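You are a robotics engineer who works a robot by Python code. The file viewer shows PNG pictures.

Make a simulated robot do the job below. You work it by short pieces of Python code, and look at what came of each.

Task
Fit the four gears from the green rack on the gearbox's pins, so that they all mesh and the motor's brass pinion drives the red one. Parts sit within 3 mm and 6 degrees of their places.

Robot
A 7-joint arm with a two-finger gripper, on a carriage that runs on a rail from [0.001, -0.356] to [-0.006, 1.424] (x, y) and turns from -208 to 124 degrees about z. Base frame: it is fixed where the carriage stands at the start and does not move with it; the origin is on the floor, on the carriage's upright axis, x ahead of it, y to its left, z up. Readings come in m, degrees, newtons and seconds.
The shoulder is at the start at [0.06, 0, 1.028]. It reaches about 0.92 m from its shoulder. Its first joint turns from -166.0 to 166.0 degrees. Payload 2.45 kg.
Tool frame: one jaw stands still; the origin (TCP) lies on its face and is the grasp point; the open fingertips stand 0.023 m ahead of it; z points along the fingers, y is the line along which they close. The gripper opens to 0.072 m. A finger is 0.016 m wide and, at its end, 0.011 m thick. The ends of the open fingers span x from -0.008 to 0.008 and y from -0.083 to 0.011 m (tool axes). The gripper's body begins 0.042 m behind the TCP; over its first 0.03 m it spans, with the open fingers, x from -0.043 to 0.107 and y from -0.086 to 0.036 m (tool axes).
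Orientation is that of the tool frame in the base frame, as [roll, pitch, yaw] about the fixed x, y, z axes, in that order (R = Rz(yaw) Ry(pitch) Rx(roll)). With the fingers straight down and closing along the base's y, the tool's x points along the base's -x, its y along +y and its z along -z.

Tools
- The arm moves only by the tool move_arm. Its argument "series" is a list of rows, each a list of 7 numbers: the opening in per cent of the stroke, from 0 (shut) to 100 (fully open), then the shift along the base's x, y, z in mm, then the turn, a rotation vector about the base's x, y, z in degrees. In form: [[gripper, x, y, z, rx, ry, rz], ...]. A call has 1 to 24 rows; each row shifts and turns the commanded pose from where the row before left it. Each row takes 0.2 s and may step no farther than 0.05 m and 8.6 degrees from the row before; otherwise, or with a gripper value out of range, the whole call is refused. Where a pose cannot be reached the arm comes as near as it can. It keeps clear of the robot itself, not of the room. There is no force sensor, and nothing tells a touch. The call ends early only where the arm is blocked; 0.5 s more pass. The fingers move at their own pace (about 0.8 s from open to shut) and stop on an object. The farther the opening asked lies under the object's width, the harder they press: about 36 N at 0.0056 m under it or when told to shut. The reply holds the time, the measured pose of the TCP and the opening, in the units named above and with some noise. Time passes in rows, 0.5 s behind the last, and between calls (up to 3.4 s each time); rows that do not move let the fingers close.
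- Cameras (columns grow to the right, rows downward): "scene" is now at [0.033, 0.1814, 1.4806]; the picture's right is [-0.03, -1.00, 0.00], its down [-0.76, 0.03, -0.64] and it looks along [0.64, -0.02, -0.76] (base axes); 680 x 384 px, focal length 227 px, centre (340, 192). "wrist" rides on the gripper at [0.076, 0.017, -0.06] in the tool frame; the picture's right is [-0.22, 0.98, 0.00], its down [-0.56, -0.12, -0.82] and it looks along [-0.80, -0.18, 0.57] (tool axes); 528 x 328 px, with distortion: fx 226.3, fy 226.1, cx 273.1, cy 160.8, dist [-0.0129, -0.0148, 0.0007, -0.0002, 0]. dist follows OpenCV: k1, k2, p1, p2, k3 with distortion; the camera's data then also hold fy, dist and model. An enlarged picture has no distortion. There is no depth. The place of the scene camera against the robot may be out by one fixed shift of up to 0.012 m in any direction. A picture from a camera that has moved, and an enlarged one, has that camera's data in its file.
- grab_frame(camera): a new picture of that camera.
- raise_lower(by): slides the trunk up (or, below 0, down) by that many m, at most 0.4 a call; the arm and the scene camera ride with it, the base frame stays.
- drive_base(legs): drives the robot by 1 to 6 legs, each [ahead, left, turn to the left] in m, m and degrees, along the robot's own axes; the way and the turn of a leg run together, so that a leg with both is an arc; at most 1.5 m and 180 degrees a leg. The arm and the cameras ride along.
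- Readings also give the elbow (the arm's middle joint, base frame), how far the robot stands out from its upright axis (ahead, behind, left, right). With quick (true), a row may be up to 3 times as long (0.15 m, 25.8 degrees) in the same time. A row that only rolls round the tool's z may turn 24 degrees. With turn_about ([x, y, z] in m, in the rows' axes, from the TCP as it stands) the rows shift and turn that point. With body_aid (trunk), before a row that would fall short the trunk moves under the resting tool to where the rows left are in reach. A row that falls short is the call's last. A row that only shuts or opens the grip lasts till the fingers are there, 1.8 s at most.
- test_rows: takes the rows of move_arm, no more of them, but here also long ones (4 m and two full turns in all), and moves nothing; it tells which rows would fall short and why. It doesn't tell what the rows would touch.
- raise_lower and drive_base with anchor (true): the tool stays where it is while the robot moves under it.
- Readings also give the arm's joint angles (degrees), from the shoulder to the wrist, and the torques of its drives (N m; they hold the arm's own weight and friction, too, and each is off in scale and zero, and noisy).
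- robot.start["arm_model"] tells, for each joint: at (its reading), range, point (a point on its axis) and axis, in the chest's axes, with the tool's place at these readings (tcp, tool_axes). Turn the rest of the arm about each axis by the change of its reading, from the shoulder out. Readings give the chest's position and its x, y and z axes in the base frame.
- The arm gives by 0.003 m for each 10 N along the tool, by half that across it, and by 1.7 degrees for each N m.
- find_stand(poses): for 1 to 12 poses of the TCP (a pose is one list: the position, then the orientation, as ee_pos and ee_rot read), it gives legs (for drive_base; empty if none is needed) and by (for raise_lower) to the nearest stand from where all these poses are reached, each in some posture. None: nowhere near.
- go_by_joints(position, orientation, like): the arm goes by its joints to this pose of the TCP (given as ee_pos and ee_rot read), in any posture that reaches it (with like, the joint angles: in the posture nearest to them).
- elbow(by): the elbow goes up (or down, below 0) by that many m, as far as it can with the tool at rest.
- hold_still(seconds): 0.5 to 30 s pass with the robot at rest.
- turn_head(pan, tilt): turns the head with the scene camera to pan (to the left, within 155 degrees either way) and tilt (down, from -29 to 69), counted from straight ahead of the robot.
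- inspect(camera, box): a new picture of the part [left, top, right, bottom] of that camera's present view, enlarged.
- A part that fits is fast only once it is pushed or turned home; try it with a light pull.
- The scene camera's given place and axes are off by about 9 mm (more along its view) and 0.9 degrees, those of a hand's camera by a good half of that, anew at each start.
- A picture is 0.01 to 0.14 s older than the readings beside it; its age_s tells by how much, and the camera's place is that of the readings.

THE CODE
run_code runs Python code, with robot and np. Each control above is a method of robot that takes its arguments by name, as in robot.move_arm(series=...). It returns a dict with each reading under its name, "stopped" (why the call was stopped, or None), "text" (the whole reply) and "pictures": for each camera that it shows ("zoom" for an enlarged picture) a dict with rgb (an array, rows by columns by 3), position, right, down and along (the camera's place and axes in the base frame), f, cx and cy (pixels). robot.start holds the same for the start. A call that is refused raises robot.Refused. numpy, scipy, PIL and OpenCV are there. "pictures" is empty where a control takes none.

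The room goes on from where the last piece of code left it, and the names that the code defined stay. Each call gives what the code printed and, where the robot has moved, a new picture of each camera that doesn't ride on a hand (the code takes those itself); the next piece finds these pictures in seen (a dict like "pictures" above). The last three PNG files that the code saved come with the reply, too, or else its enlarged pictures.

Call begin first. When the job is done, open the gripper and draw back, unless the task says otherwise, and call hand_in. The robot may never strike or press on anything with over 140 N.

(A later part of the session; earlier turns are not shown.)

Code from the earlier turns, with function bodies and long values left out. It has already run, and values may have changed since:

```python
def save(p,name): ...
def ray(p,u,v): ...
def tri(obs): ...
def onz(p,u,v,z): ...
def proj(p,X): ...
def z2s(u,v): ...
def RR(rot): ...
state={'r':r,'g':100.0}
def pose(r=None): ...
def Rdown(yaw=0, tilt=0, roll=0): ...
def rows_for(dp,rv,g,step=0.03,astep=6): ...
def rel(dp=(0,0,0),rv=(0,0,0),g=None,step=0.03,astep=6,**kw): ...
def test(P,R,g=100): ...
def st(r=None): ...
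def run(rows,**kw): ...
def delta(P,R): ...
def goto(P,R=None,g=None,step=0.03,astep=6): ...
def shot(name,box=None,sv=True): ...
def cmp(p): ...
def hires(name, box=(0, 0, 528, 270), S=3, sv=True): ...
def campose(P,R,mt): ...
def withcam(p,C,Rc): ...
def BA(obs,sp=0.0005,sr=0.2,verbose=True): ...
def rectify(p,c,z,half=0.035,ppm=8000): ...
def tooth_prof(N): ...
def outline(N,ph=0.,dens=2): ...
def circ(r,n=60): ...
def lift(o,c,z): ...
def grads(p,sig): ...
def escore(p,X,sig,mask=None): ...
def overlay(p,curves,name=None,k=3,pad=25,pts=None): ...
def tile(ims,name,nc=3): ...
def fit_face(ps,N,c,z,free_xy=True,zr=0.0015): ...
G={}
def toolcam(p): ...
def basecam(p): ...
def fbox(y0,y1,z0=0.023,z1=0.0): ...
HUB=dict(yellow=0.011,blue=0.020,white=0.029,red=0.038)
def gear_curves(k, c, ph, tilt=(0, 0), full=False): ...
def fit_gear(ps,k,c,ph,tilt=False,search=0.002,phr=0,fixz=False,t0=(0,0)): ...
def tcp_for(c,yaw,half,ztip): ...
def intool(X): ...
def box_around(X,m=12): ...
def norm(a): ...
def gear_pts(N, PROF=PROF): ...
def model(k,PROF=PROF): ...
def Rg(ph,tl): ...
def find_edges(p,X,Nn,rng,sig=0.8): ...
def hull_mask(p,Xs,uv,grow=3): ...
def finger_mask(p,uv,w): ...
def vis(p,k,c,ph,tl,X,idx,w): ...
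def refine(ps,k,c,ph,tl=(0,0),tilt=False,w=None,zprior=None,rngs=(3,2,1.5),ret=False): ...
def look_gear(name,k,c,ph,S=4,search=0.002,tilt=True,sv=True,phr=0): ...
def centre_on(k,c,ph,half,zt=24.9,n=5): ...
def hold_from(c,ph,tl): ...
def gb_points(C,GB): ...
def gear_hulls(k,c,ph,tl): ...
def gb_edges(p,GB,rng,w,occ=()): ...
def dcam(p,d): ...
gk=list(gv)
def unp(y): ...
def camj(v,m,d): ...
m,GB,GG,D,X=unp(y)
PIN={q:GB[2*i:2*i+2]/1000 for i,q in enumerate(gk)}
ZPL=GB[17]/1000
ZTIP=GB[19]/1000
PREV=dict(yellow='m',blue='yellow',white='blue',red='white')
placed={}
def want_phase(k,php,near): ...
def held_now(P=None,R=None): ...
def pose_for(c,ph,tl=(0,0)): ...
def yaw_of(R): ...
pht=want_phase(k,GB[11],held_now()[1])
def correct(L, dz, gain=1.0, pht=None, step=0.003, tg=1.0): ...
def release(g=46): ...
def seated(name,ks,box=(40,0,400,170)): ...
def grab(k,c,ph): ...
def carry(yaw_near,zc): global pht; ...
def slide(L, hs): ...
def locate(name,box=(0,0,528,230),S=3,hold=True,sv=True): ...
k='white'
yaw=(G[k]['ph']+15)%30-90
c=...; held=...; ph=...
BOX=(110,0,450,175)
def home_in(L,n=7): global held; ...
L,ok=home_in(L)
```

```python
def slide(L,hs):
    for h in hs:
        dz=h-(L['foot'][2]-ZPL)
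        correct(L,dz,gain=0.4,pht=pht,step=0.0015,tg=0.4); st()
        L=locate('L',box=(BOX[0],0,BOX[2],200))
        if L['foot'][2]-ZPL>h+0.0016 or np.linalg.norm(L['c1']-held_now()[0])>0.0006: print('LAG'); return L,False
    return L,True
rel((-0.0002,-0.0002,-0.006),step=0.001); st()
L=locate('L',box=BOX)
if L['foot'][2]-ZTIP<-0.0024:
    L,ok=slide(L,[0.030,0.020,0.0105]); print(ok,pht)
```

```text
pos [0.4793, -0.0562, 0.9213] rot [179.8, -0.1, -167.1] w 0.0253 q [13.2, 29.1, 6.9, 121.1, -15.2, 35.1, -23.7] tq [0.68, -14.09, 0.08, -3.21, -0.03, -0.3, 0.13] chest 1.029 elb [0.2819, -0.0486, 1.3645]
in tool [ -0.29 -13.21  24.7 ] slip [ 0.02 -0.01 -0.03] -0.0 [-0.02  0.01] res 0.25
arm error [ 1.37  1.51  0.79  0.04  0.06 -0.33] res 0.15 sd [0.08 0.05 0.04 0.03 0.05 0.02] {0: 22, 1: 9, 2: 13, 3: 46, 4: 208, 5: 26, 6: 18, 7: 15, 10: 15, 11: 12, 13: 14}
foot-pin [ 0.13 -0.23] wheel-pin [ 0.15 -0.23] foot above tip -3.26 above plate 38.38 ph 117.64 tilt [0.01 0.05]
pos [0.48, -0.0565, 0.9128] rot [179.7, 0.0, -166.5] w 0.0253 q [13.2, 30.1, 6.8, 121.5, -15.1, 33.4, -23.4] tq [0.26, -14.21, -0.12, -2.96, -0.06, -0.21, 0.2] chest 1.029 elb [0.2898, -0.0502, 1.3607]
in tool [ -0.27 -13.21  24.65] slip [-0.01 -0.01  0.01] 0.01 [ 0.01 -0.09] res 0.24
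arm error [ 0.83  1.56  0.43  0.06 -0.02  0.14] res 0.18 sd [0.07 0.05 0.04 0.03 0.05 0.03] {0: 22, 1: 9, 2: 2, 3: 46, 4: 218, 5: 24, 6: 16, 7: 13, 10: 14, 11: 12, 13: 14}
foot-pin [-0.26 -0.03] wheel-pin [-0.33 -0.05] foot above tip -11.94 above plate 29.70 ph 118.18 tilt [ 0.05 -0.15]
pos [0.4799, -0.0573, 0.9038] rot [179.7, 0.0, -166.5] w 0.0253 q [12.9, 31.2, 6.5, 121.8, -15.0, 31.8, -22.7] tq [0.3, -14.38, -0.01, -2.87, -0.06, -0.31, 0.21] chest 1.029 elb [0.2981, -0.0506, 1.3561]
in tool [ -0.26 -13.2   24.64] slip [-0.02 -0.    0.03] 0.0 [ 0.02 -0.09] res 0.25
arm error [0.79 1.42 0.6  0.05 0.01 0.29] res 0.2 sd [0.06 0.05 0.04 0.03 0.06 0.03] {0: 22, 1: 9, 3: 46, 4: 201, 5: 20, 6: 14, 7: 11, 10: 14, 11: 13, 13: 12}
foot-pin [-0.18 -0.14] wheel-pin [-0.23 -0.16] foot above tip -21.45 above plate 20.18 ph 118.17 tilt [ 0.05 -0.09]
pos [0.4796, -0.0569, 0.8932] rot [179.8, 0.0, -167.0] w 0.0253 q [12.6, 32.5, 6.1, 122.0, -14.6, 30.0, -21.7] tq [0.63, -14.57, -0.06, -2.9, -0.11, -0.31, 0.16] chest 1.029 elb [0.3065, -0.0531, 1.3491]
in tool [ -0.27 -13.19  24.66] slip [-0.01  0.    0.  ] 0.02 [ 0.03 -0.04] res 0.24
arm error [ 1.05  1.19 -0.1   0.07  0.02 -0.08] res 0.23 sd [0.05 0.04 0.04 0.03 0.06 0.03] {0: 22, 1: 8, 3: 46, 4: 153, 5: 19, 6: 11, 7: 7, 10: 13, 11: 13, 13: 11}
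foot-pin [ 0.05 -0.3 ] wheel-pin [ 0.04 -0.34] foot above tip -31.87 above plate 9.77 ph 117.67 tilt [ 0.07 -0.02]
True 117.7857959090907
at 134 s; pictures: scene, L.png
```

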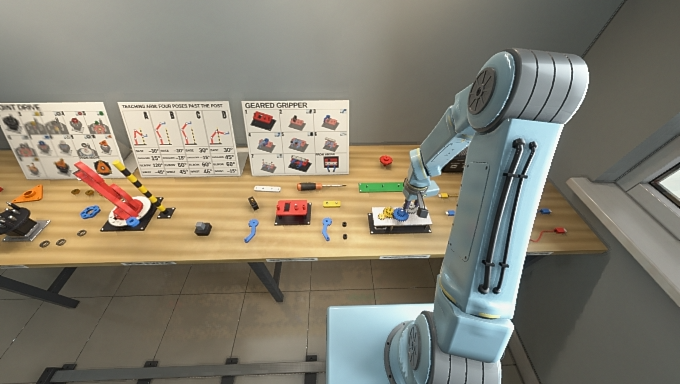

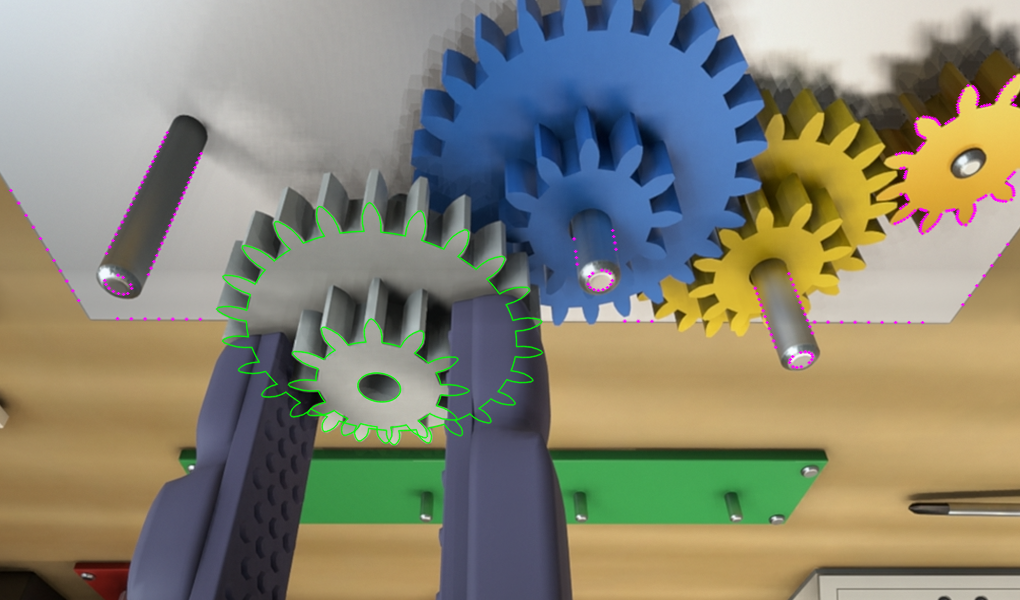

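```python
L,ok=slide(L,[0.005,0.0002]); print(ok)
if ok and -0.0006<L['foot'][2]-ZPL<0.0012:
    placed[k]=(L['c'],L['ph']); release(); seated('S',['yellow','blue','white'],box=(110,0,450,175))
```

```text
pos [0.4809, -0.0568, 0.89] rot [179.8, 0.0, -167.0] w 0.0253 q [12.5, 33.0, 6.0, 122.0, -14.5, 29.3, -21.4] tq [0.34, -14.43, -0.18, -2.67, -0.07, -0.33, 0.19] chest 1.029 elb [0.3083, -0.052, 1.3491]
in tool [ -0.26 -13.19  24.66] slip [-0.02  0.   -0.  ] 0.01 [0.04 0.01] res 0.23
arm error [ 1.05  1.07  0.85  0.08  0.03 -0.11] res 0.23 sd [0.05 0.04 0.04 0.03 0.06 0.03] {0: 22, 1: 10, 3: 46, 4: 134, 5: 19, 6: 10, 7: 7, 10: 13, 11: 14, 13: 11}
foot-pin [-0.01 -0.28] wheel-pin [ 0.01 -0.32] foot above tip -35.69 above plate 5.95 ph 117.67 tilt [0.08 0.04]
pos [0.4797, -0.057, 0.8834] rot [179.9, 0.0, -167.0] w 0.0253 q [12.3, 33.7, 5.8, 122.2, -14.4, 28.3, -21.0] tq [0.23, -14.43, -0.28, -2.64, -0.11, -0.15, 0.23] chest 1.029 elb [0.312, -0.0517, 1.3451]
in tool [ -0.22 -13.17  24.62] slip [-0.06  0.01  0.04] 0.02 [0.04 0.03] res 0.22
arm error [ 0.74  1.21  0.79  0.07 -0.06 -0.12] res 0.24 sd [0.05 0.04 0.04 0.03 0.06 0.03] {0: 22, 1: 10, 3: 46, 4: 124, 5: 15, 6: 9, 7: 5, 10: 13, 11: 12, 12: 12, 13: 9}
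foot-pin [-0.29 -0.02] wheel-pin [-0.31 -0.04] foot above tip -41.45 above plate 0.18 ph 117.71 tilt [ 0.05 -0.04]
True
pos [0.4804, -0.0556, 0.8837] rot [179.9, 0.0, -167.0] w 0.0324 q [12.1, 33.7, 5.8, 122.3, -14.4, 28.2, -20.8] tq [0.28, -15.06, -0.39, -2.58, -0.09, -0.3, 0.19] chest 1.029 elb [0.3079, -0.0527, 1.3442]
pos [0.4794, -0.0551, 0.9303] rot [179.9, 0.1, -167.0] w 0.0327 q [13.2, 28.0, 7.1, 121.0, -15.3, 36.4, -24.1] tq [0.35, -13.47, 0.04, -3.14, -0.13, -0.29, 0.19] chest 1.029 elb [0.2793, -0.0474, 1.3703]
arm error [ 1.12  0.71  0.9   0.07 -0.05 -0.14] res 0.15 sd [0.09 0.06 0.04 0.03 0.06 0.02] {0: 22, 1: 9, 3: 46, 4: 176, 5: 31, 6: 17, 7: 18, 10: 15, 11: 12, 12: 13, 13: 14}
yellow off pin [-0.02 -0.24] foot above plate -0.19 ph 141.67 tilt [-0.19  0.32] res 0.25
blue off pin [ 0.21 -0.31] foot above plate -0.17 ph 37.78 tilt [0.15 0.21] res 0.28
white off pin [-0.17 -0.23] foot above plate 0.20 ph 117.91 tilt [-0.07 -0.  ] res 0.15
at 140 s; pictures: scene, L.png, S.png
```

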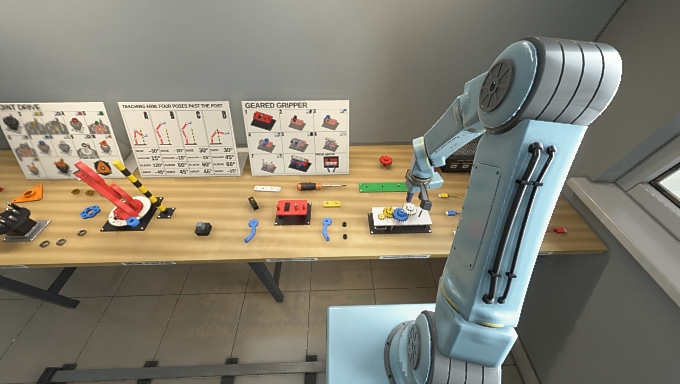

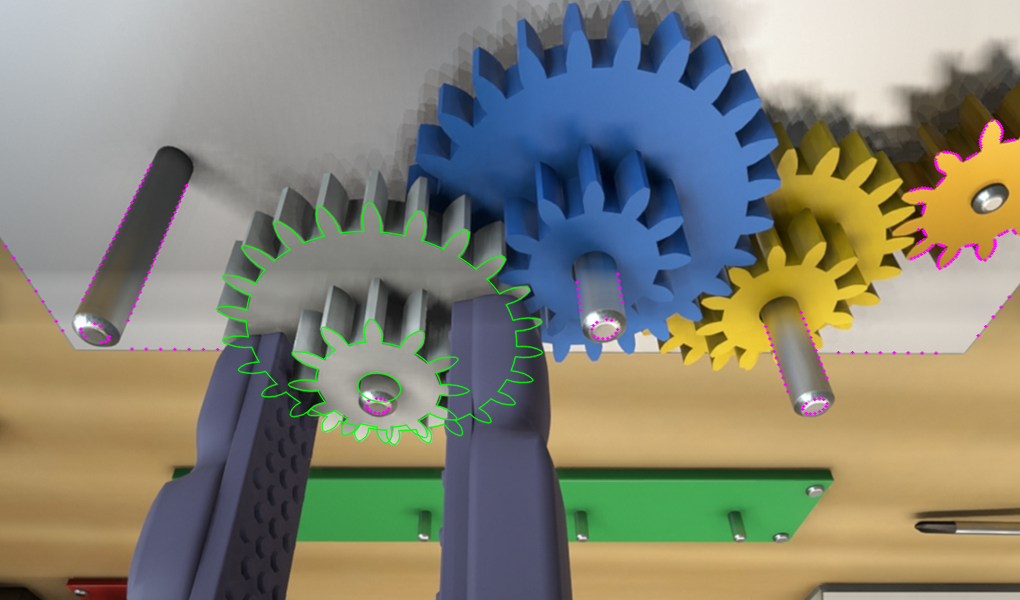

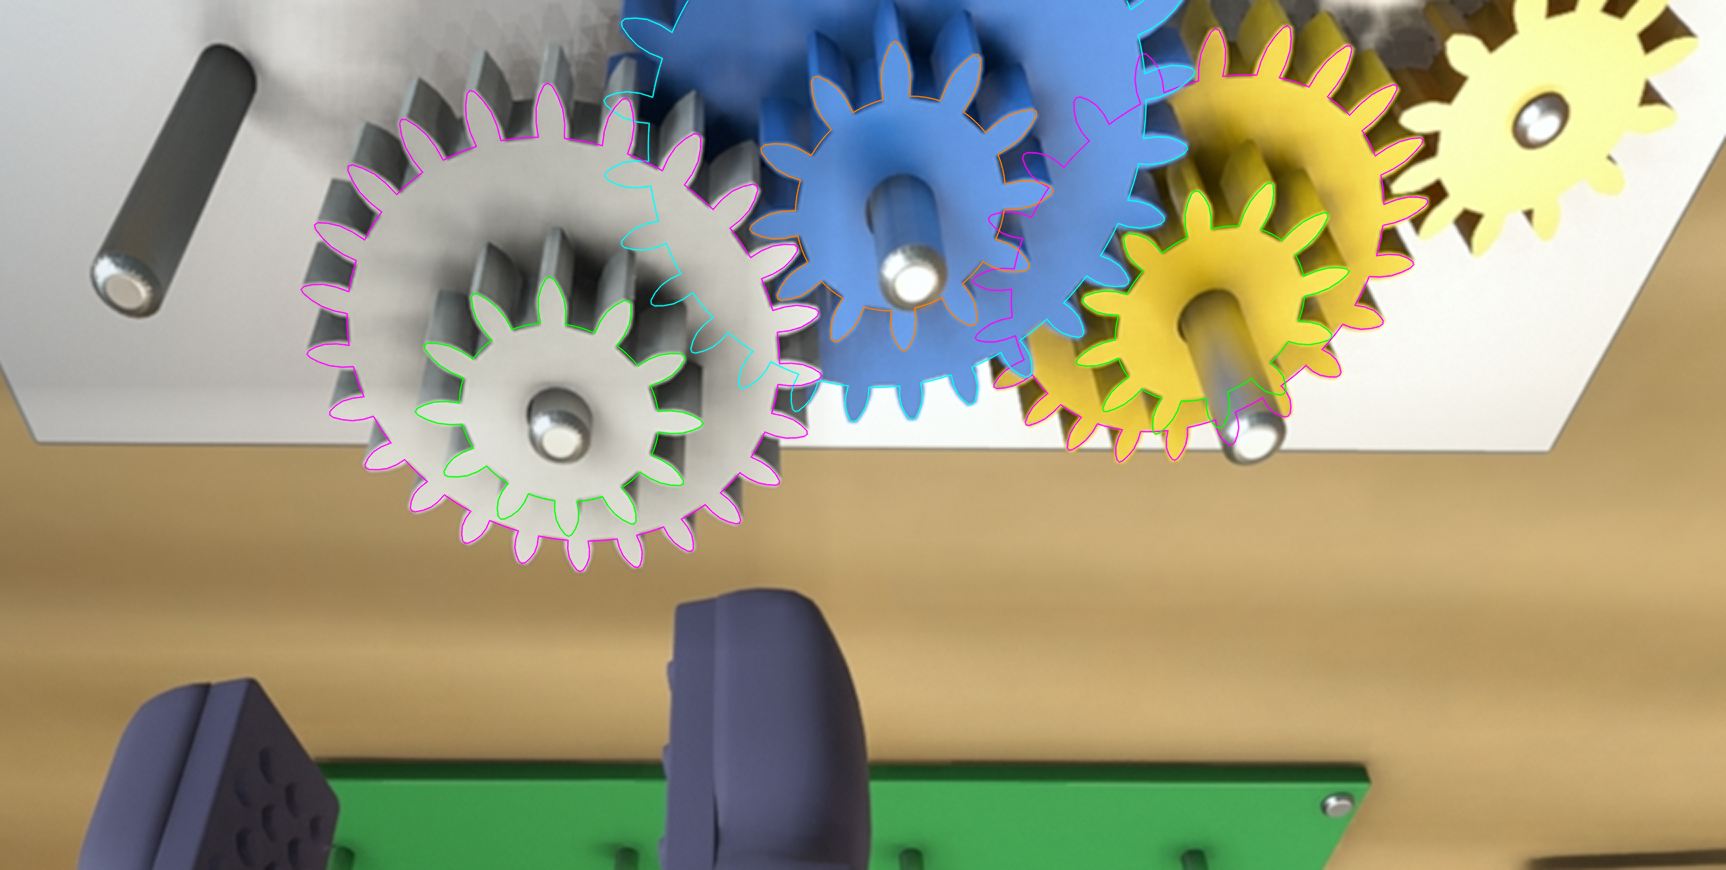

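```python
k='red'; yaw=85
rel((0,0,0.02))
for zt in (0.90,0.86,G[k]['cb'][2]):
    P,R=tcp_for(G[k]['cb'],yaw,0.0145,zt); print(P,test(P,R,46))
```

```text
[ 0.7699 -0.041   0.923 ] every row is in reach
[ 0.7699 -0.041   0.883 ] every row is in reach
[ 0.7699 -0.041   0.8399] every row is in reach
at 141 s; pictures: scene
```

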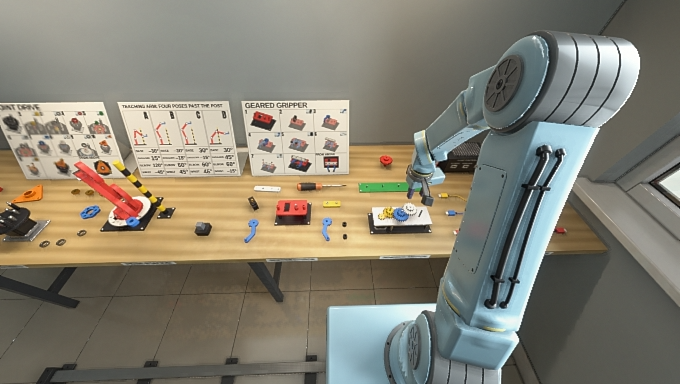

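```python
goto(*tcp_for(G[k]['cb'],yaw,0.0150,0.90),g=46,step=0.025); st()
goto(*tcp_for(G[k]['cb'],yaw,0.0150,G[k]['cb'][2]+0.018),step=0.008); st()
c,ph,tl,p=look_gear('u1',k,G[k]['cb'],G[k]['ph'],search=0.003)
shot('t2')
```

```text
pos [0.7707, -0.0402, 0.9246] rot [179.7, -0.1, -94.8] w 0.0327 q [8.3, 67.9, 17.9, 37.4, -44.3, 91.4, -109.4] tq [0.55, -24.42, 0.95, -5.43, -0.11, -0.27, 0.15] chest 1.029 elb [0.4494, -0.0439, 1.1496]
pos [0.7709, -0.0397, 0.8582] rot [179.8, -0.1, -94.8] w 0.0327 q [8.7, 72.0, 18.4, 40.3, -42.5, 82.8, -105.0] tq [0.42, -24.22, 1.22, -5.28, -0.01, -0.46, 0.21] chest 1.029 elb [0.4568, -0.0464, 1.119]
red c [783.84 -42.54 816.77] ph 12.33 tilt [-0.04 -0.02] res 0.204 in tool [  0.37 -14.52  41.12]
at 146 s; pictures: scene, u1.png, t2.png
```

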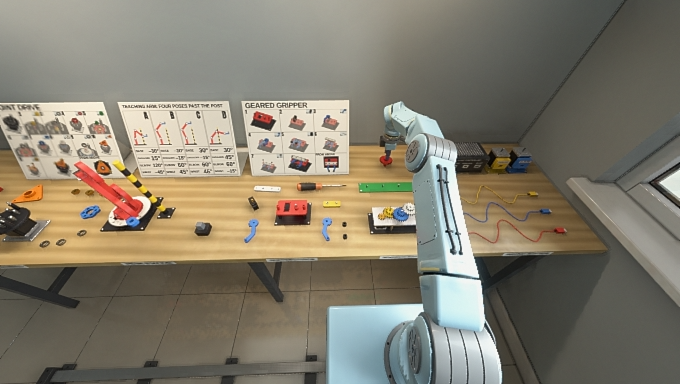

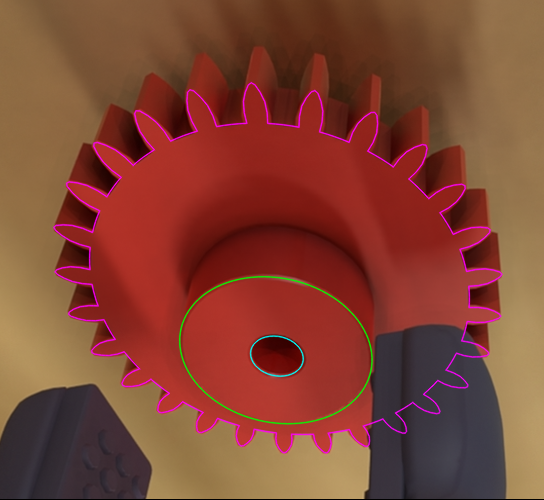

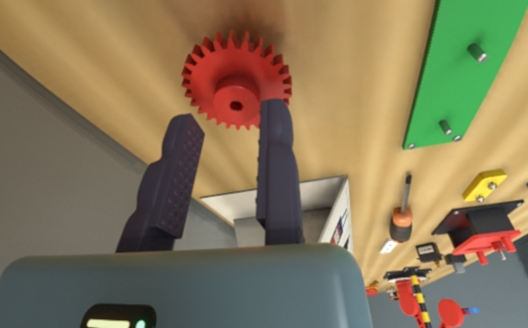

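```python
goto(*tcp_for(c,yaw,0.0148,c[2]+0.0045),step=0.003); st()
c,ph,tl,p=look_gear('u2',k,c,ph,sv=False)
c,ph,ok=centre_on(k,c,ph,12.4,zt=24.8,n=9)
if ok:
    c,ph,tl,p=grab(k,c,ph); held=hold_from(c,ph,tl)
```

```text
pos [0.7704, -0.0409, 0.8464] rot [179.8, -0.1, -94.8] w 0.0327 q [8.9, 72.8, 18.4, 40.8, -42.2, 81.1, -104.2] tq [0.22, -24.23, 1.23, -5.15, -0.08, -0.38, 0.14] chest 1.029 elb [0.4562, -0.0513, 1.1133]
red c [784.13 -41.79 816.55] ph 12.37 tilt [0.03 0.02] res 0.194 in tool [ -0.78 -15.02  27.72]
red c [783.75 -41.7  816.15] ph 12.31 tilt [ 0.   -0.03] res 0.205 in tool [ -0.36 -13.06  26.37]
red c [784.21 -41.41 814.96] ph 12.35 tilt [0.04 0.02] res 0.221 in tool [ -0.48 -13.1   26.61]
red c [784.29 -41.64 815.42] ph 12.35 tilt [0.03 0.  ] res 0.221 in tool [  0.04 -12.78  25.07]
pos [0.7723, -0.0397, 0.8438] rot [179.8, -0.1, -94.8] w 0.0216 q [8.5, 73.8, 18.3, 39.2, -42.4, 81.9, -104.8] tq [0.69, -24.38, 1.16, -5.14, -0.08, -0.35, 0.15] chest 1.029 elb [0.4572, -0.0473, 1.1081]
red c [782.81 -41.67 815.62] ph 12.71 tilt [ 0.07 -0.07] res 0.215 in tool [  0.19 -11.31  24.87]
pos [0.7715, -0.0401, 0.8487] rot [179.8, -0.1, -94.8] w 0.0216 q [8.5, 73.3, 18.2, 39.2, -42.4, 82.5, -105.1] tq [0.84, -24.55, 1.25, -5.42, -0.06, -0.26, 0.12] chest 1.029 elb [0.4573, -0.0485, 1.1135]
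red c [782.82 -41.68 821.62] ph 12.74 tilt [ 0.08 -0.05] res 0.22 in tool [  0.2  -11.31  24.87]
at 151 s; pictures: scene, u6.png
```

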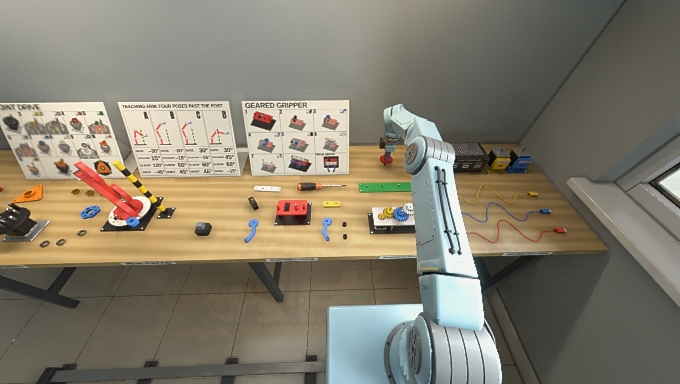

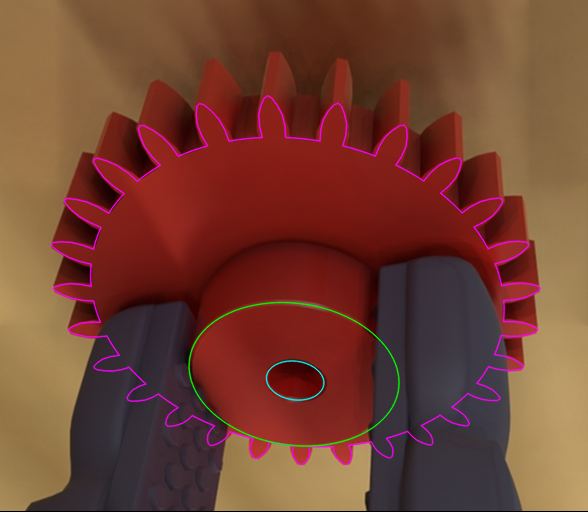

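```python
rel((-0.005,0,0.025),step=0.008); rel((-0.07,0,0.03),step=0.015)
carry(18,0.965)
L=locate('L')
```

```text
phase -54.12320059532725 [ 0.4659 -0.095   0.9583] 18.1366761808026
every row is in reach
pos [0.467, -0.0931, 0.9656] rot [179.6, -0.3, -161.7] w 0.0216 q [20.7, 23.5, 9.7, 120.2, -17.3, 43.3, -36.5] tq [0.28, -13.35, 0.22, -3.78, -0.21, -0.19, 0.12] chest 1.0288 elb [0.245, -0.0639, 1.3837]
pos [0.4655, -0.0931, 0.9469] rot [179.6, -0.3, -161.6] w 0.0216 q [20.3, 25.7, 9.3, 121.2, -17.0, 39.6, -34.9] tq [0.16, -13.69, -0.13, -3.32, -0.12, -0.36, 0.21] chest 1.0288 elb [0.2583, -0.0674, 1.377]
in tool [  0.24 -11.24  24.8 ] slip [-0.06  0.05  0.06] 0.16 [ 0.03 -0.07] res 0.27
arm error [1.28 1.66 0.7  0.17 0.17 0.23] res 0.16 sd [0.16 0.09 0.11 0.05 0.07 0.05] {0: 22, 1: 9, 3: 34, 4: 249, 5: 15, 6: 12, 7: 25, 10: 15, 11: 15, 12: 16}
foot-pin [1.12 1.93] wheel-pin [1.18 1.8 ] foot above tip 12.72 above plate 54.36 ph -53.74 tilt [0.2 0.1]
at 159 s; pictures: scene, L.png
```

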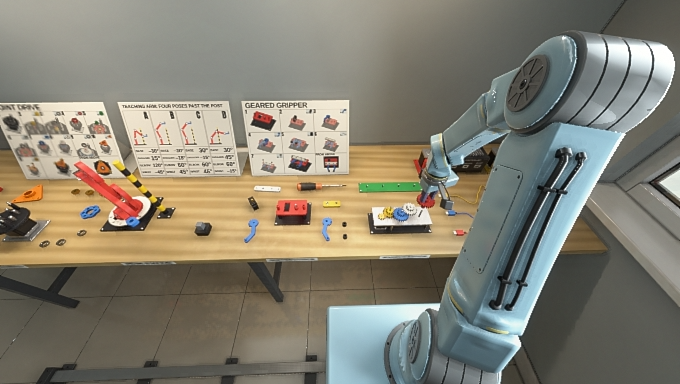

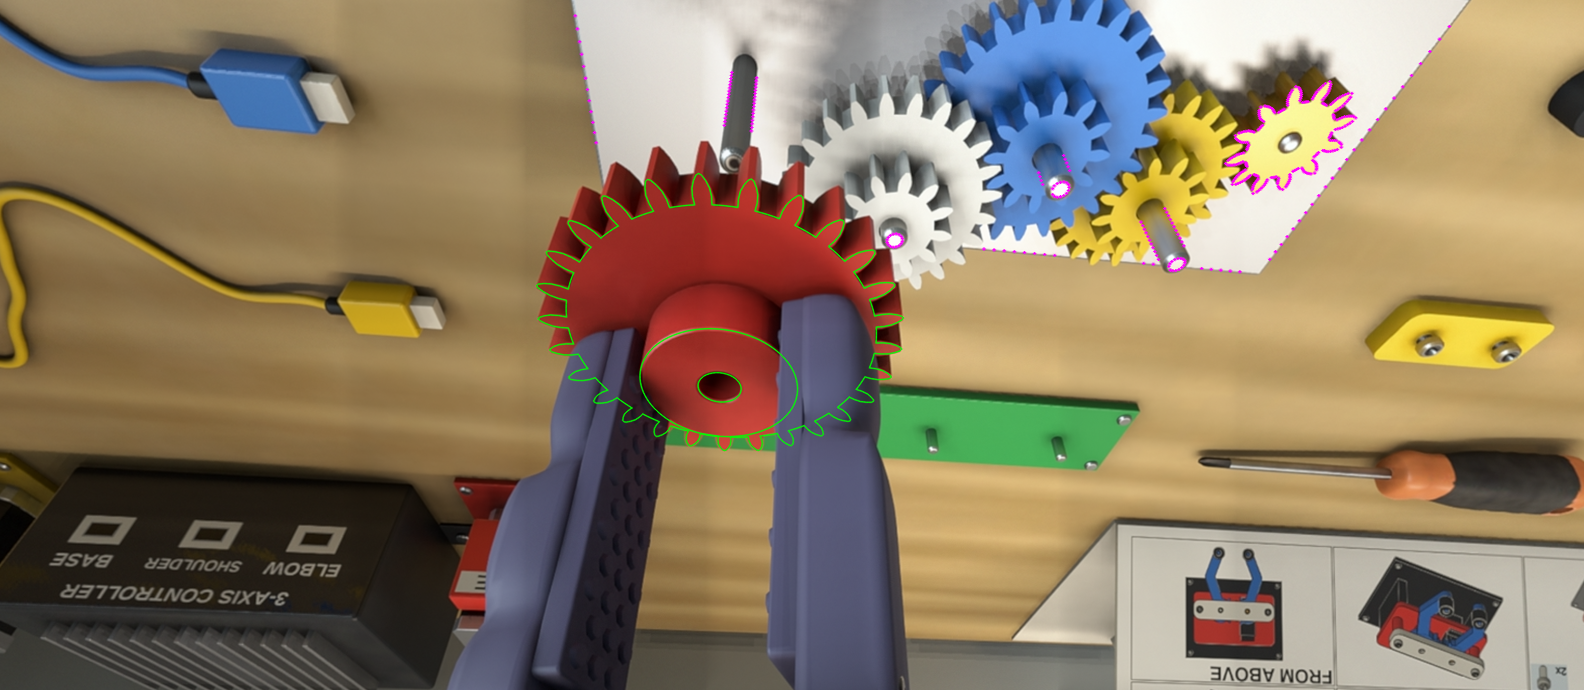

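```python
BOX=(170,0,510,175)
L,ok=home_in(L); print(ok)
```

```text
in tool [  0.22 -11.26  24.79] slip [ 0.03 -0.01  0.01] -0.02 [-0.04 -0.14] res 0.23
arm error [ 0.26  0.93  0.27  0.22  0.19 -0.08] res 0.14 sd [0.15 0.09 0.11 0.05 0.07 0.05] {0: 22, 1: 10, 3: 24, 4: 246, 5: 13, 6: 13, 7: 25, 10: 16, 11: 16, 12: 16}
foot-pin [-0.49  0.18] wheel-pin [-0.52  0.07] foot above tip 4.57 above plate 46.21 ph -54.27 tilt [ 0.16 -0.05]
in tool [  0.22 -11.26  24.8 ] slip [ 0.03 -0.01  0.01] -0.01 [-0.03 -0.12] res 0.23
arm error [ 0.14  1.42  0.57  0.28  0.17 -0.14] res 0.15 sd [0.15 0.09 0.11 0.05 0.07 0.05] {0: 22, 1: 10, 3: 24, 4: 248, 5: 13, 6: 13, 7: 25, 10: 16, 11: 15, 12: 16}
foot-pin [-0.34  0.66] wheel-pin [-0.36  0.55] foot above tip 3.35 above plate 44.99 ph -54.24 tilt [ 0.18 -0.04]
in tool [  0.24 -11.25  24.78] slip [ 0.01 -0.01  0.02] 0.01 [-0.02 -0.12] res 0.22
arm error [ 0.93  1.71  0.31  0.33  0.16 -0.22] res 0.15 sd [0.15 0.09 0.11 0.05 0.07 0.05] {0: 22, 1: 9, 3: 21, 4: 248, 5: 13, 6: 12, 7: 25, 10: 16, 11: 16, 12: 16}
foot-pin [0.62 0.69] wheel-pin [0.6  0.56] foot above tip 1.61 above plate 43.24 ph -54.24 tilt [ 0.2  -0.03]
in tool [  0.23 -11.25  24.78] slip [ 0.01 -0.01  0.02] 0.01 [-0.03 -0.12] res 0.21
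arm error [ 0.34  1.02  0.05  0.39  0.15 -0.28] res 0.16 sd [0.16 0.09 0.11 0.05 0.07 0.05] {0: 22, 1: 10, 3: 21, 4: 249, 5: 13, 6: 13, 7: 25, 10: 15, 11: 15, 12: 16}
foot-pin [-0.31 -0.29] wheel-pin [-0.33 -0.42] foot above tip 1.33 above plate 42.97 ph -54.23 tilt [ 0.19 -0.03]
True
at 162 s; pictures: scene, L.png
```

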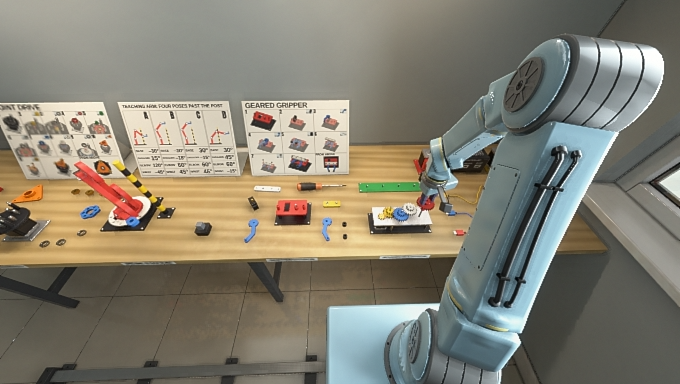

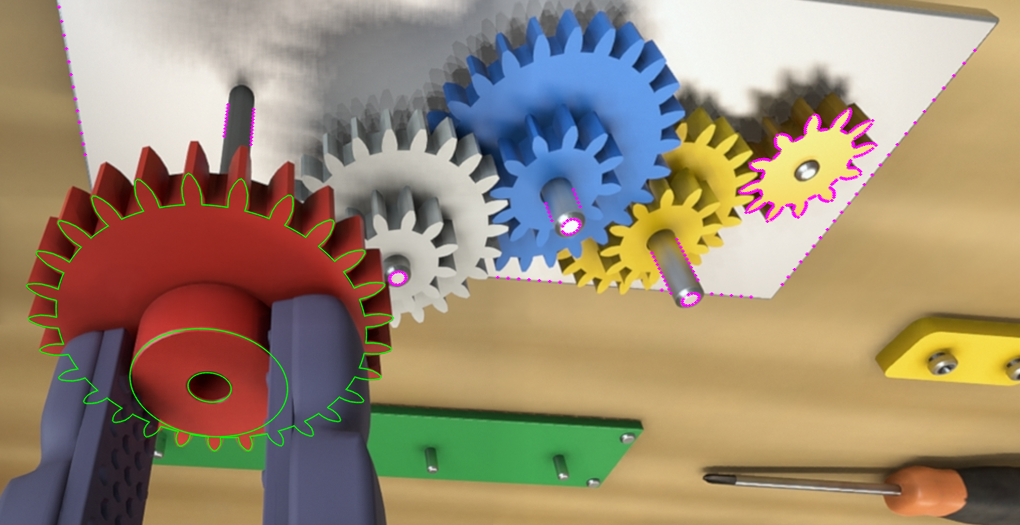

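```python
rel((0.0001,0.0001,-0.005),step=0.001); st()
L=locate('L',box=BOX)
if L['foot'][2]-ZTIP<-0.0024:
    L,ok=slide(L,[0.030,0.020,0.0105]); print(ok,pht)
```

```text
pos [0.4668, -0.0949, 0.932] rot [179.6, -0.3, -162.1] w 0.0216 q [20.2, 27.4, 8.7, 122.0, -16.6, 36.6, -33.6] tq [0.3, -13.56, -0.13, -3.15, -0.15, -0.31, 0.21] chest 1.0288 elb [0.2675, -0.0704, 1.3702]
in tool [  0.24 -11.24  24.78] slip [ 0.01 -0.    0.02] 0.05 [-0.   -0.13] res 0.22
arm error [ 0.29  0.98  0.92  0.4   0.14 -0.27] res 0.16 sd [0.15 0.09 0.11 0.05 0.07 0.05] {0: 22, 1: 10, 3: 14, 4: 250, 5: 13, 6: 12, 7: 25, 10: 14, 11: 15, 12: 15}
foot-pin [-0.24 -0.2 ] wheel-pin [-0.28 -0.35] foot above tip -2.80 above plate 38.84 ph -54.19 tilt [ 0.23 -0.05]
pos [0.4668, -0.0953, 0.9216] rot [179.6, -0.3, -162.1] w 0.0216 q [19.9, 28.6, 8.4, 122.2, -16.5, 35.0, -32.8] tq [0.43, -14.17, 0.05, -3.11, -0.04, -0.32, 0.18] chest 1.0288 elb [0.2762, -0.071, 1.3629]
in tool [  0.27 -11.23  24.77] slip [-0.03  0.    0.03] 0.14 [ 0.01 -0.04] res 0.25
arm error [ 0.72  0.98  0.18  0.45  0.17 -0.33] res 0.17 sd [0.16 0.09 0.1  0.04 0.07 0.06] {0: 22, 1: 10, 3: 2, 4: 250, 5: 9, 6: 12, 7: 25, 10: 16, 11: 16, 12: 16}
foot-pin [ 0.14 -0.02] wheel-pin [ 0.2  -0.18] foot above tip -12.38 above plate 29.26 ph -54.13 tilt [0.25 0.08]
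pos [0.4664, -0.0949, 0.9134] rot [-179.9, -0.4, -161.6] w 0.0216 q [19.0, 29.5, 7.6, 122.6, -17.0, 33.3, -31.8] tq [0.88, -13.95, 0.13, -3.01, -0.05, -0.41, 0.19] chest 1.0288 elb [0.2805, -0.0719, 1.3631]
in tool [  0.27 -11.23  24.75] slip [-0.03  0.01  0.05] 0.19 [ 0.01 -0.13] res 0.26
arm error [ 0.64  1.26  1.05 -0.01  0.17  0.12] res 0.18 sd [0.17 0.09 0.09 0.04 0.07 0.06] {0: 22, 1: 10, 4: 249, 5: 7, 6: 12, 7: 23, 10: 16, 11: 15, 12: 14}
foot-pin [ 0.14 -0.16] wheel-pin [0.13 0.  ] foot above tip -20.66 above plate 20.97 ph -53.63 tilt [-0.24 -0.02]
pos [0.466, -0.0946, 0.9039] rot [-180.0, -0.5, -162.1] w 0.0216 q [18.8, 30.8, 7.2, 122.8, -16.7, 31.6, -30.8] tq [0.27, -14.19, -0.17, -3.5, -0.29, -0.6, 0.21] chest 1.0288 elb [0.288, -0.0728, 1.3585]
in tool [  0.22 -11.19  24.84] slip [ 0.01  0.06 -0.03] 0.46 [ 0.28 -0.16] res 0.24
arm error [ 0.6   0.9   1.35  0.01  0.21 -0.16] res 0.18 sd [0.16 0.09 0.08 0.04 0.08 0.06] {0: 22, 1: 10, 4: 249, 5: 6, 6: 13, 7: 20, 10: 14, 11: 13, 12: 13}
foot-pin [ 0.02 -0.26] wheel-pin [ 0.01 -0.32] foot above tip -30.93 above plate 10.71 ph -53.83 tilt [ 0.08 -0.02]
True -54.12320059532725
at 168 s; pictures: scene, L.png
```

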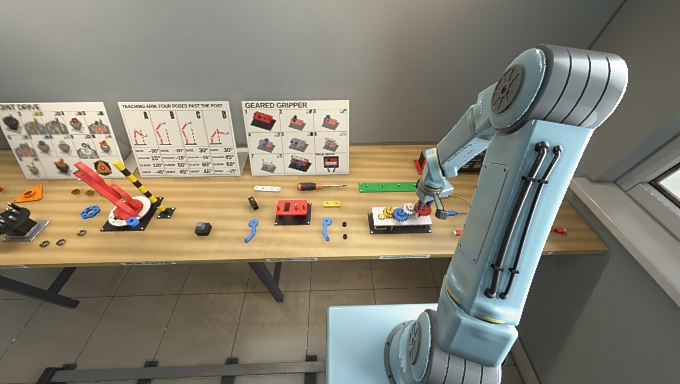

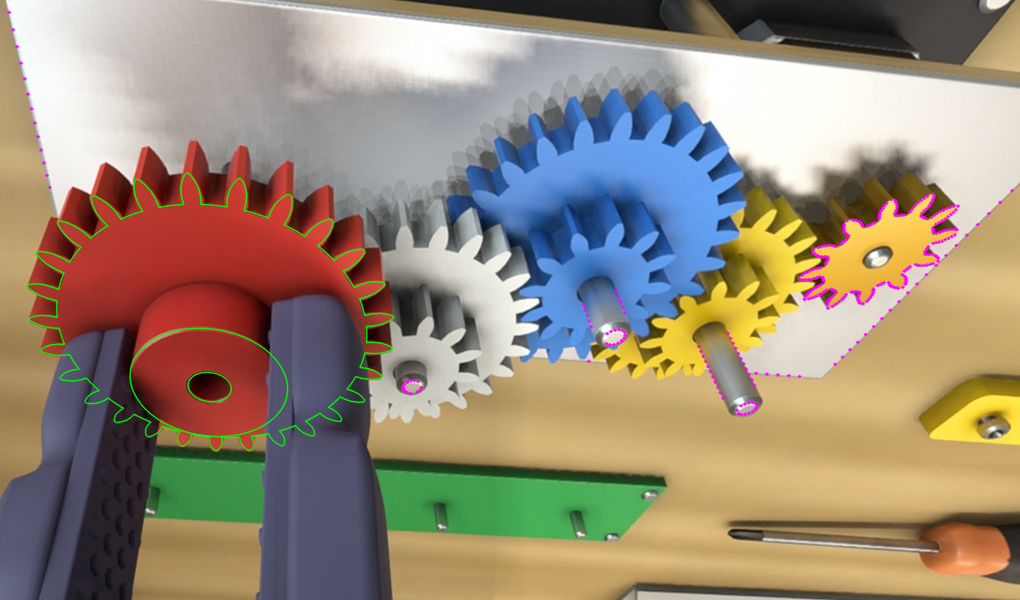

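```python
rel((0,0.0003,0))
L,ok=slide(L,[0.005,0.0002]); print(ok)
if ok and -0.0006<L['foot'][2]-ZPL<0.0012:
    placed[k]=(L['c'],L['ph']); release(g=44); seated('S',['yellow','blue','white','red'],box=(170,0,510,175))
```

```text
pos [0.4657, -0.0945, 0.8976] rot [-180.0, -0.5, -162.1] w 0.0216 q [18.5, 31.6, 7.0, 123.1, -16.6, 30.4, -30.2] tq [0.41, -14.32, -0.13, -2.85, -0.08, -0.29, 0.15] chest 1.0288 elb [0.2935, -0.0739, 1.3549]
in tool [  0.23 -11.19  24.83] slip [-0.    0.06 -0.03] 0.49 [ 0.29 -0.11] res 0.22
arm error [ 0.5   0.67  0.61 -0.03  0.13 -0.06] res 0.18 sd [0.17 0.09 0.08 0.04 0.07 0.06] {0: 22, 1: 10, 4: 248, 5: 5, 6: 11, 7: 18, 10: 15, 11: 13, 12: 8}
foot-pin [-0.02 -0.1 ] wheel-pin [-0.05 -0.13] foot above tip -37.36 above plate 4.28 ph -53.82 tilt [ 0.04 -0.05]
pos [0.4662, -0.0957, 0.8931] rot [-179.9, -0.3, -162.1] w 0.0216 q [18.4, 32.1, 6.8, 123.3, -16.5, 29.4, -29.9] tq [0.19, -13.91, -0.1, -2.74, -0.2, -0.06, 0.2] chest 1.0288 elb [0.2982, -0.0735, 1.3521]
in tool [  0.2  -11.21  24.86] slip [ 0.03  0.05 -0.05] 0.51 [ 0.3  -0.13] res 0.2
arm error [-0.27  0.52  0.36 -0.03  0.08  0.06] res 0.18 sd [0.16 0.09 0.08 0.05 0.07 0.06] {0: 22, 1: 10, 4: 248, 5: 5, 6: 10, 7: 16, 10: 12, 11: 13, 12: 7}
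foot-pin [-0.65 -0.2 ] wheel-pin [-0.73 -0.24] foot above tip -41.71 above plate -0.07 ph -53.80 tilt [ 0.05 -0.11]
True
pos [0.4655, -0.0935, 0.8923] rot [-179.7, -0.5, -162.0] w 0.0317 q [18.2, 32.1, 6.8, 123.3, -16.5, 29.5, -29.7] tq [0.25, -14.86, -0.2, -2.74, -0.08, -0.31, 0.22] chest 1.0288 elb [0.2964, -0.0725, 1.3518]
pos [0.4655, -0.0934, 0.9391] rot [-179.7, -0.4, -162.0] w 0.0317 q [19.6, 26.2, 8.3, 122.0, -17.1, 37.8, -33.5] tq [0.75, -13.07, 0.27, -3.52, -0.05, -0.23, 0.13] chest 1.0288 elb [0.2611, -0.0651, 1.3761]
arm error [-0.33 -0.01  0.42 -0.04  0.13  0.14] res 0.15 sd [0.18 0.11 0.11 0.05 0.07 0.06] {0: 22, 1: 9, 4: 249, 5: 13, 6: 8, 7: 25, 10: 14, 11: 14, 12: 15}
yellow off pin [-0.09 -0.27] foot above plate -0.06 ph 141.79 tilt [-0.08  0.23] res 0.23
blue off pin [ 0.16 -0.28] foot above plate -0.19 ph 37.82 tilt [0.27 0.03] res 0.25
white off pin [-0.14 -0.17] foot above plate -0.10 ph 117.91 tilt [ 0.03 -0.15] res 0.16
red off pin [-0.11 -0.16] foot above plate -0.28 ph -52.88 tilt [0.2  0.07] res 0.23
at 174 s; pictures: scene, L.png, S.png
```

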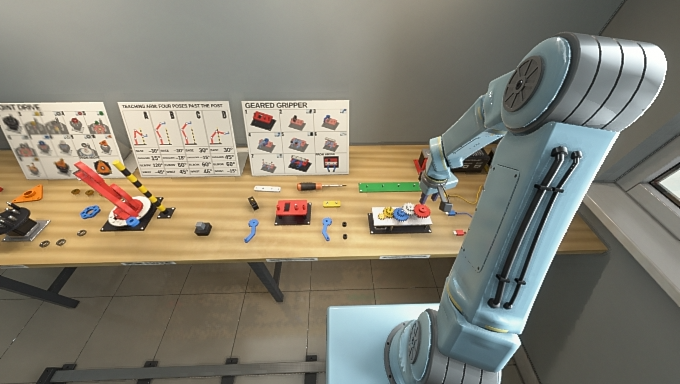

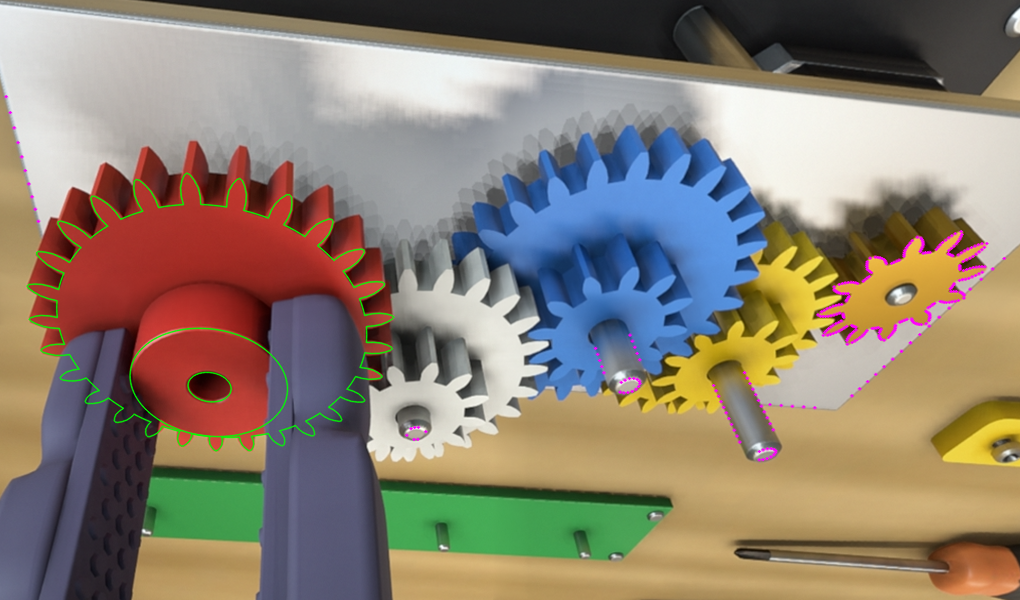

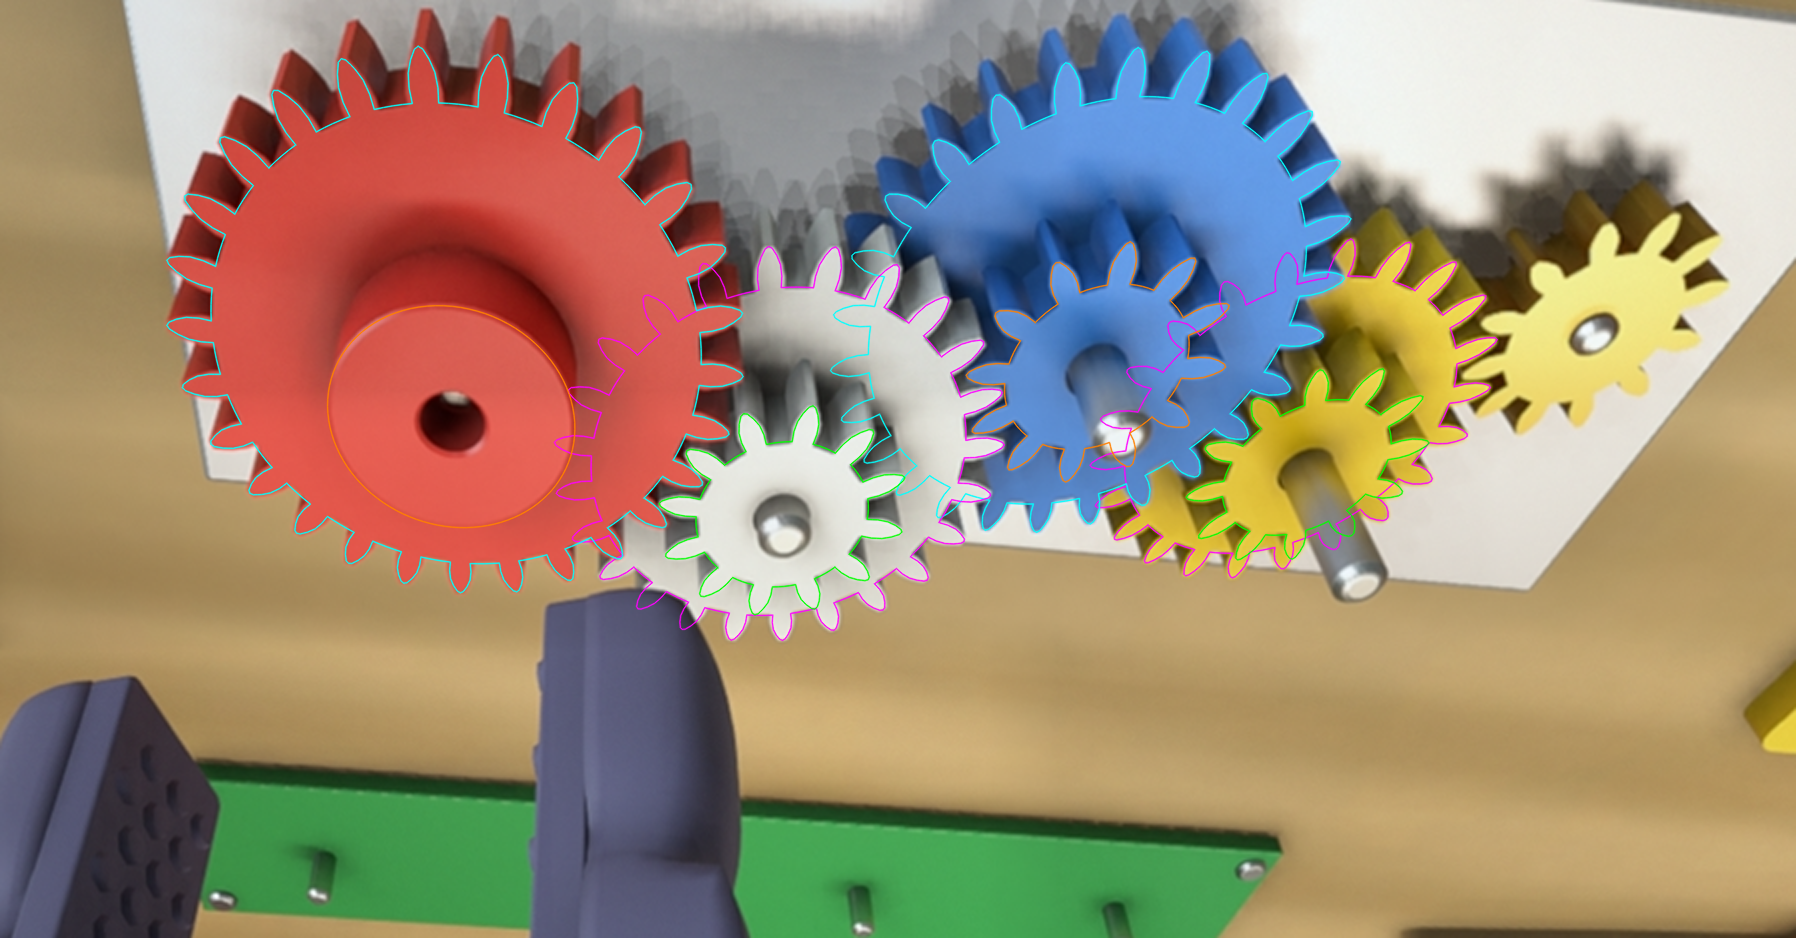

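```python
rel((0,0,0.03),g=100)
P,R=[0.49,-0.125,0.965],Rdown(0,35); t=test(P,R); print(t); assert 'every row' in t
goto(P,R); st()
L=locate('F',box=(250,40,528,230),S=4,hold=False,sv=False); p=L['p']
for q in gk:
    c1,ph1,tl1,sc=refine([p],q,*placed[q],tilt=True,w=0.072); placed[q]=(c1,ph1)
    php=GB[11] if q=='yellow' else placed[PREV[q]][1]
    print(q,'off pin',((c1[:2]-PIN[q])*1000).round(2),'foot above plate %.2f'%((c1[2]-HUB[q]-ZPL)*1000),'tilt',tl1.round(2),'phase off mid-mesh %.2f'%(ph1-want_phase(q,php,ph1)))
save(p,'F.png')
```

```text
every row is in reach
pos [0.4923, -0.1239, 0.9677] rot [179.7, -35.0, -179.8] w 0.0716 q [14.2, 40.0, 1.6, 94.2, -37.4, 96.4, -38.0] tq [0.65, -17.98, -0.39, -3.74, -0.18, 0.21, 0.33] chest 1.029 elb [0.3441, -0.0699, 1.314]
code30:12: RuntimeWarning: invalid value encountered in sqrt
  q=c_+sg*n*r_*np.sqrt(1-(r_/D)**2)-d*r_*r_/D; zs=np.linspace(0.833,0.866,23)
arm error [0.37 0.8  0.66 0.37 0.08 0.  ] res 0.2 sd [0.15 0.15 0.13 0.05 0.06 0.02] {0: 22, 1: 8, 4: 137, 5: 43, 6: 14, 7: 16, 8: 8, 10: 11, 11: 10, 12: 15}
yellow off pin [-0.02  0.23] foot above plate -1.16 tilt [-0.16  0.06] phase off mid-mesh 0.08
blue off pin [ 0.15 -0.01] foot above plate -0.91 tilt [ 0.36 -0.28] phase off mid-mesh -0.41
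white off pin [-0.19  0.05] foot above plate -0.93 tilt [ 0.14 -0.03] phase off mid-mesh 0.08
red off pin [-0.16 -0.03] foot above plate -2.02 tilt [ 1.56 -0.03] phase off mid-mesh 1.20
at 177 s; pictures: scene, F.png
```

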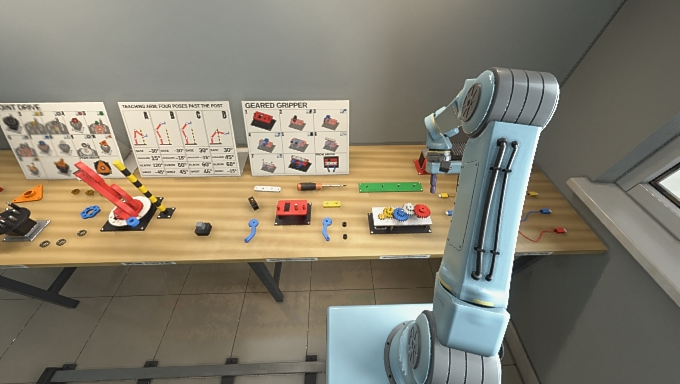

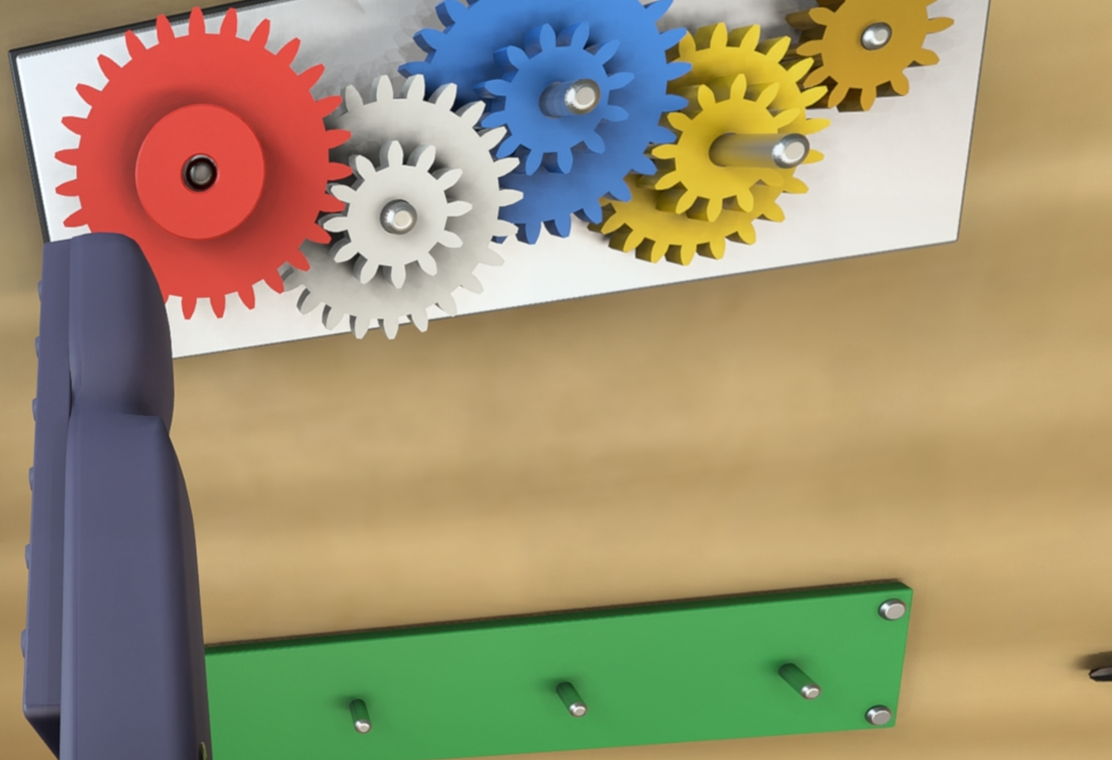

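```python
goto([0.45,-0.16,1.05],Rdown(0,10)); goto([0.33,-0.31,1.115],Rdown(0,0)); r=robot.hold_still(seconds=2); state['r']=r; st()
z=robot.inspect(camera='scene',box=[335,140,455,250]); save(z['pictures']['zoom'],'e1.png')
z=robot.inspect(camera='scene',box=[360,192,440,237]); save(z['pictures']['zoom'],'e2.png')
```

```text
pos [0.3327, -0.3092, 1.1173] rot [179.6, -0.2, -179.7] w 0.0716 q [43.7, 10.3, -5.6, 108.4, -18.9, 72.5, -70.3] tq [0.57, -10.92, -0.52, -5.03, -0.17, -0.36, 0.16] chest 1.029 elb [0.1363, -0.0766, 1.4234]
at 182 s; pictures: scene, e1.png, e2.png
```

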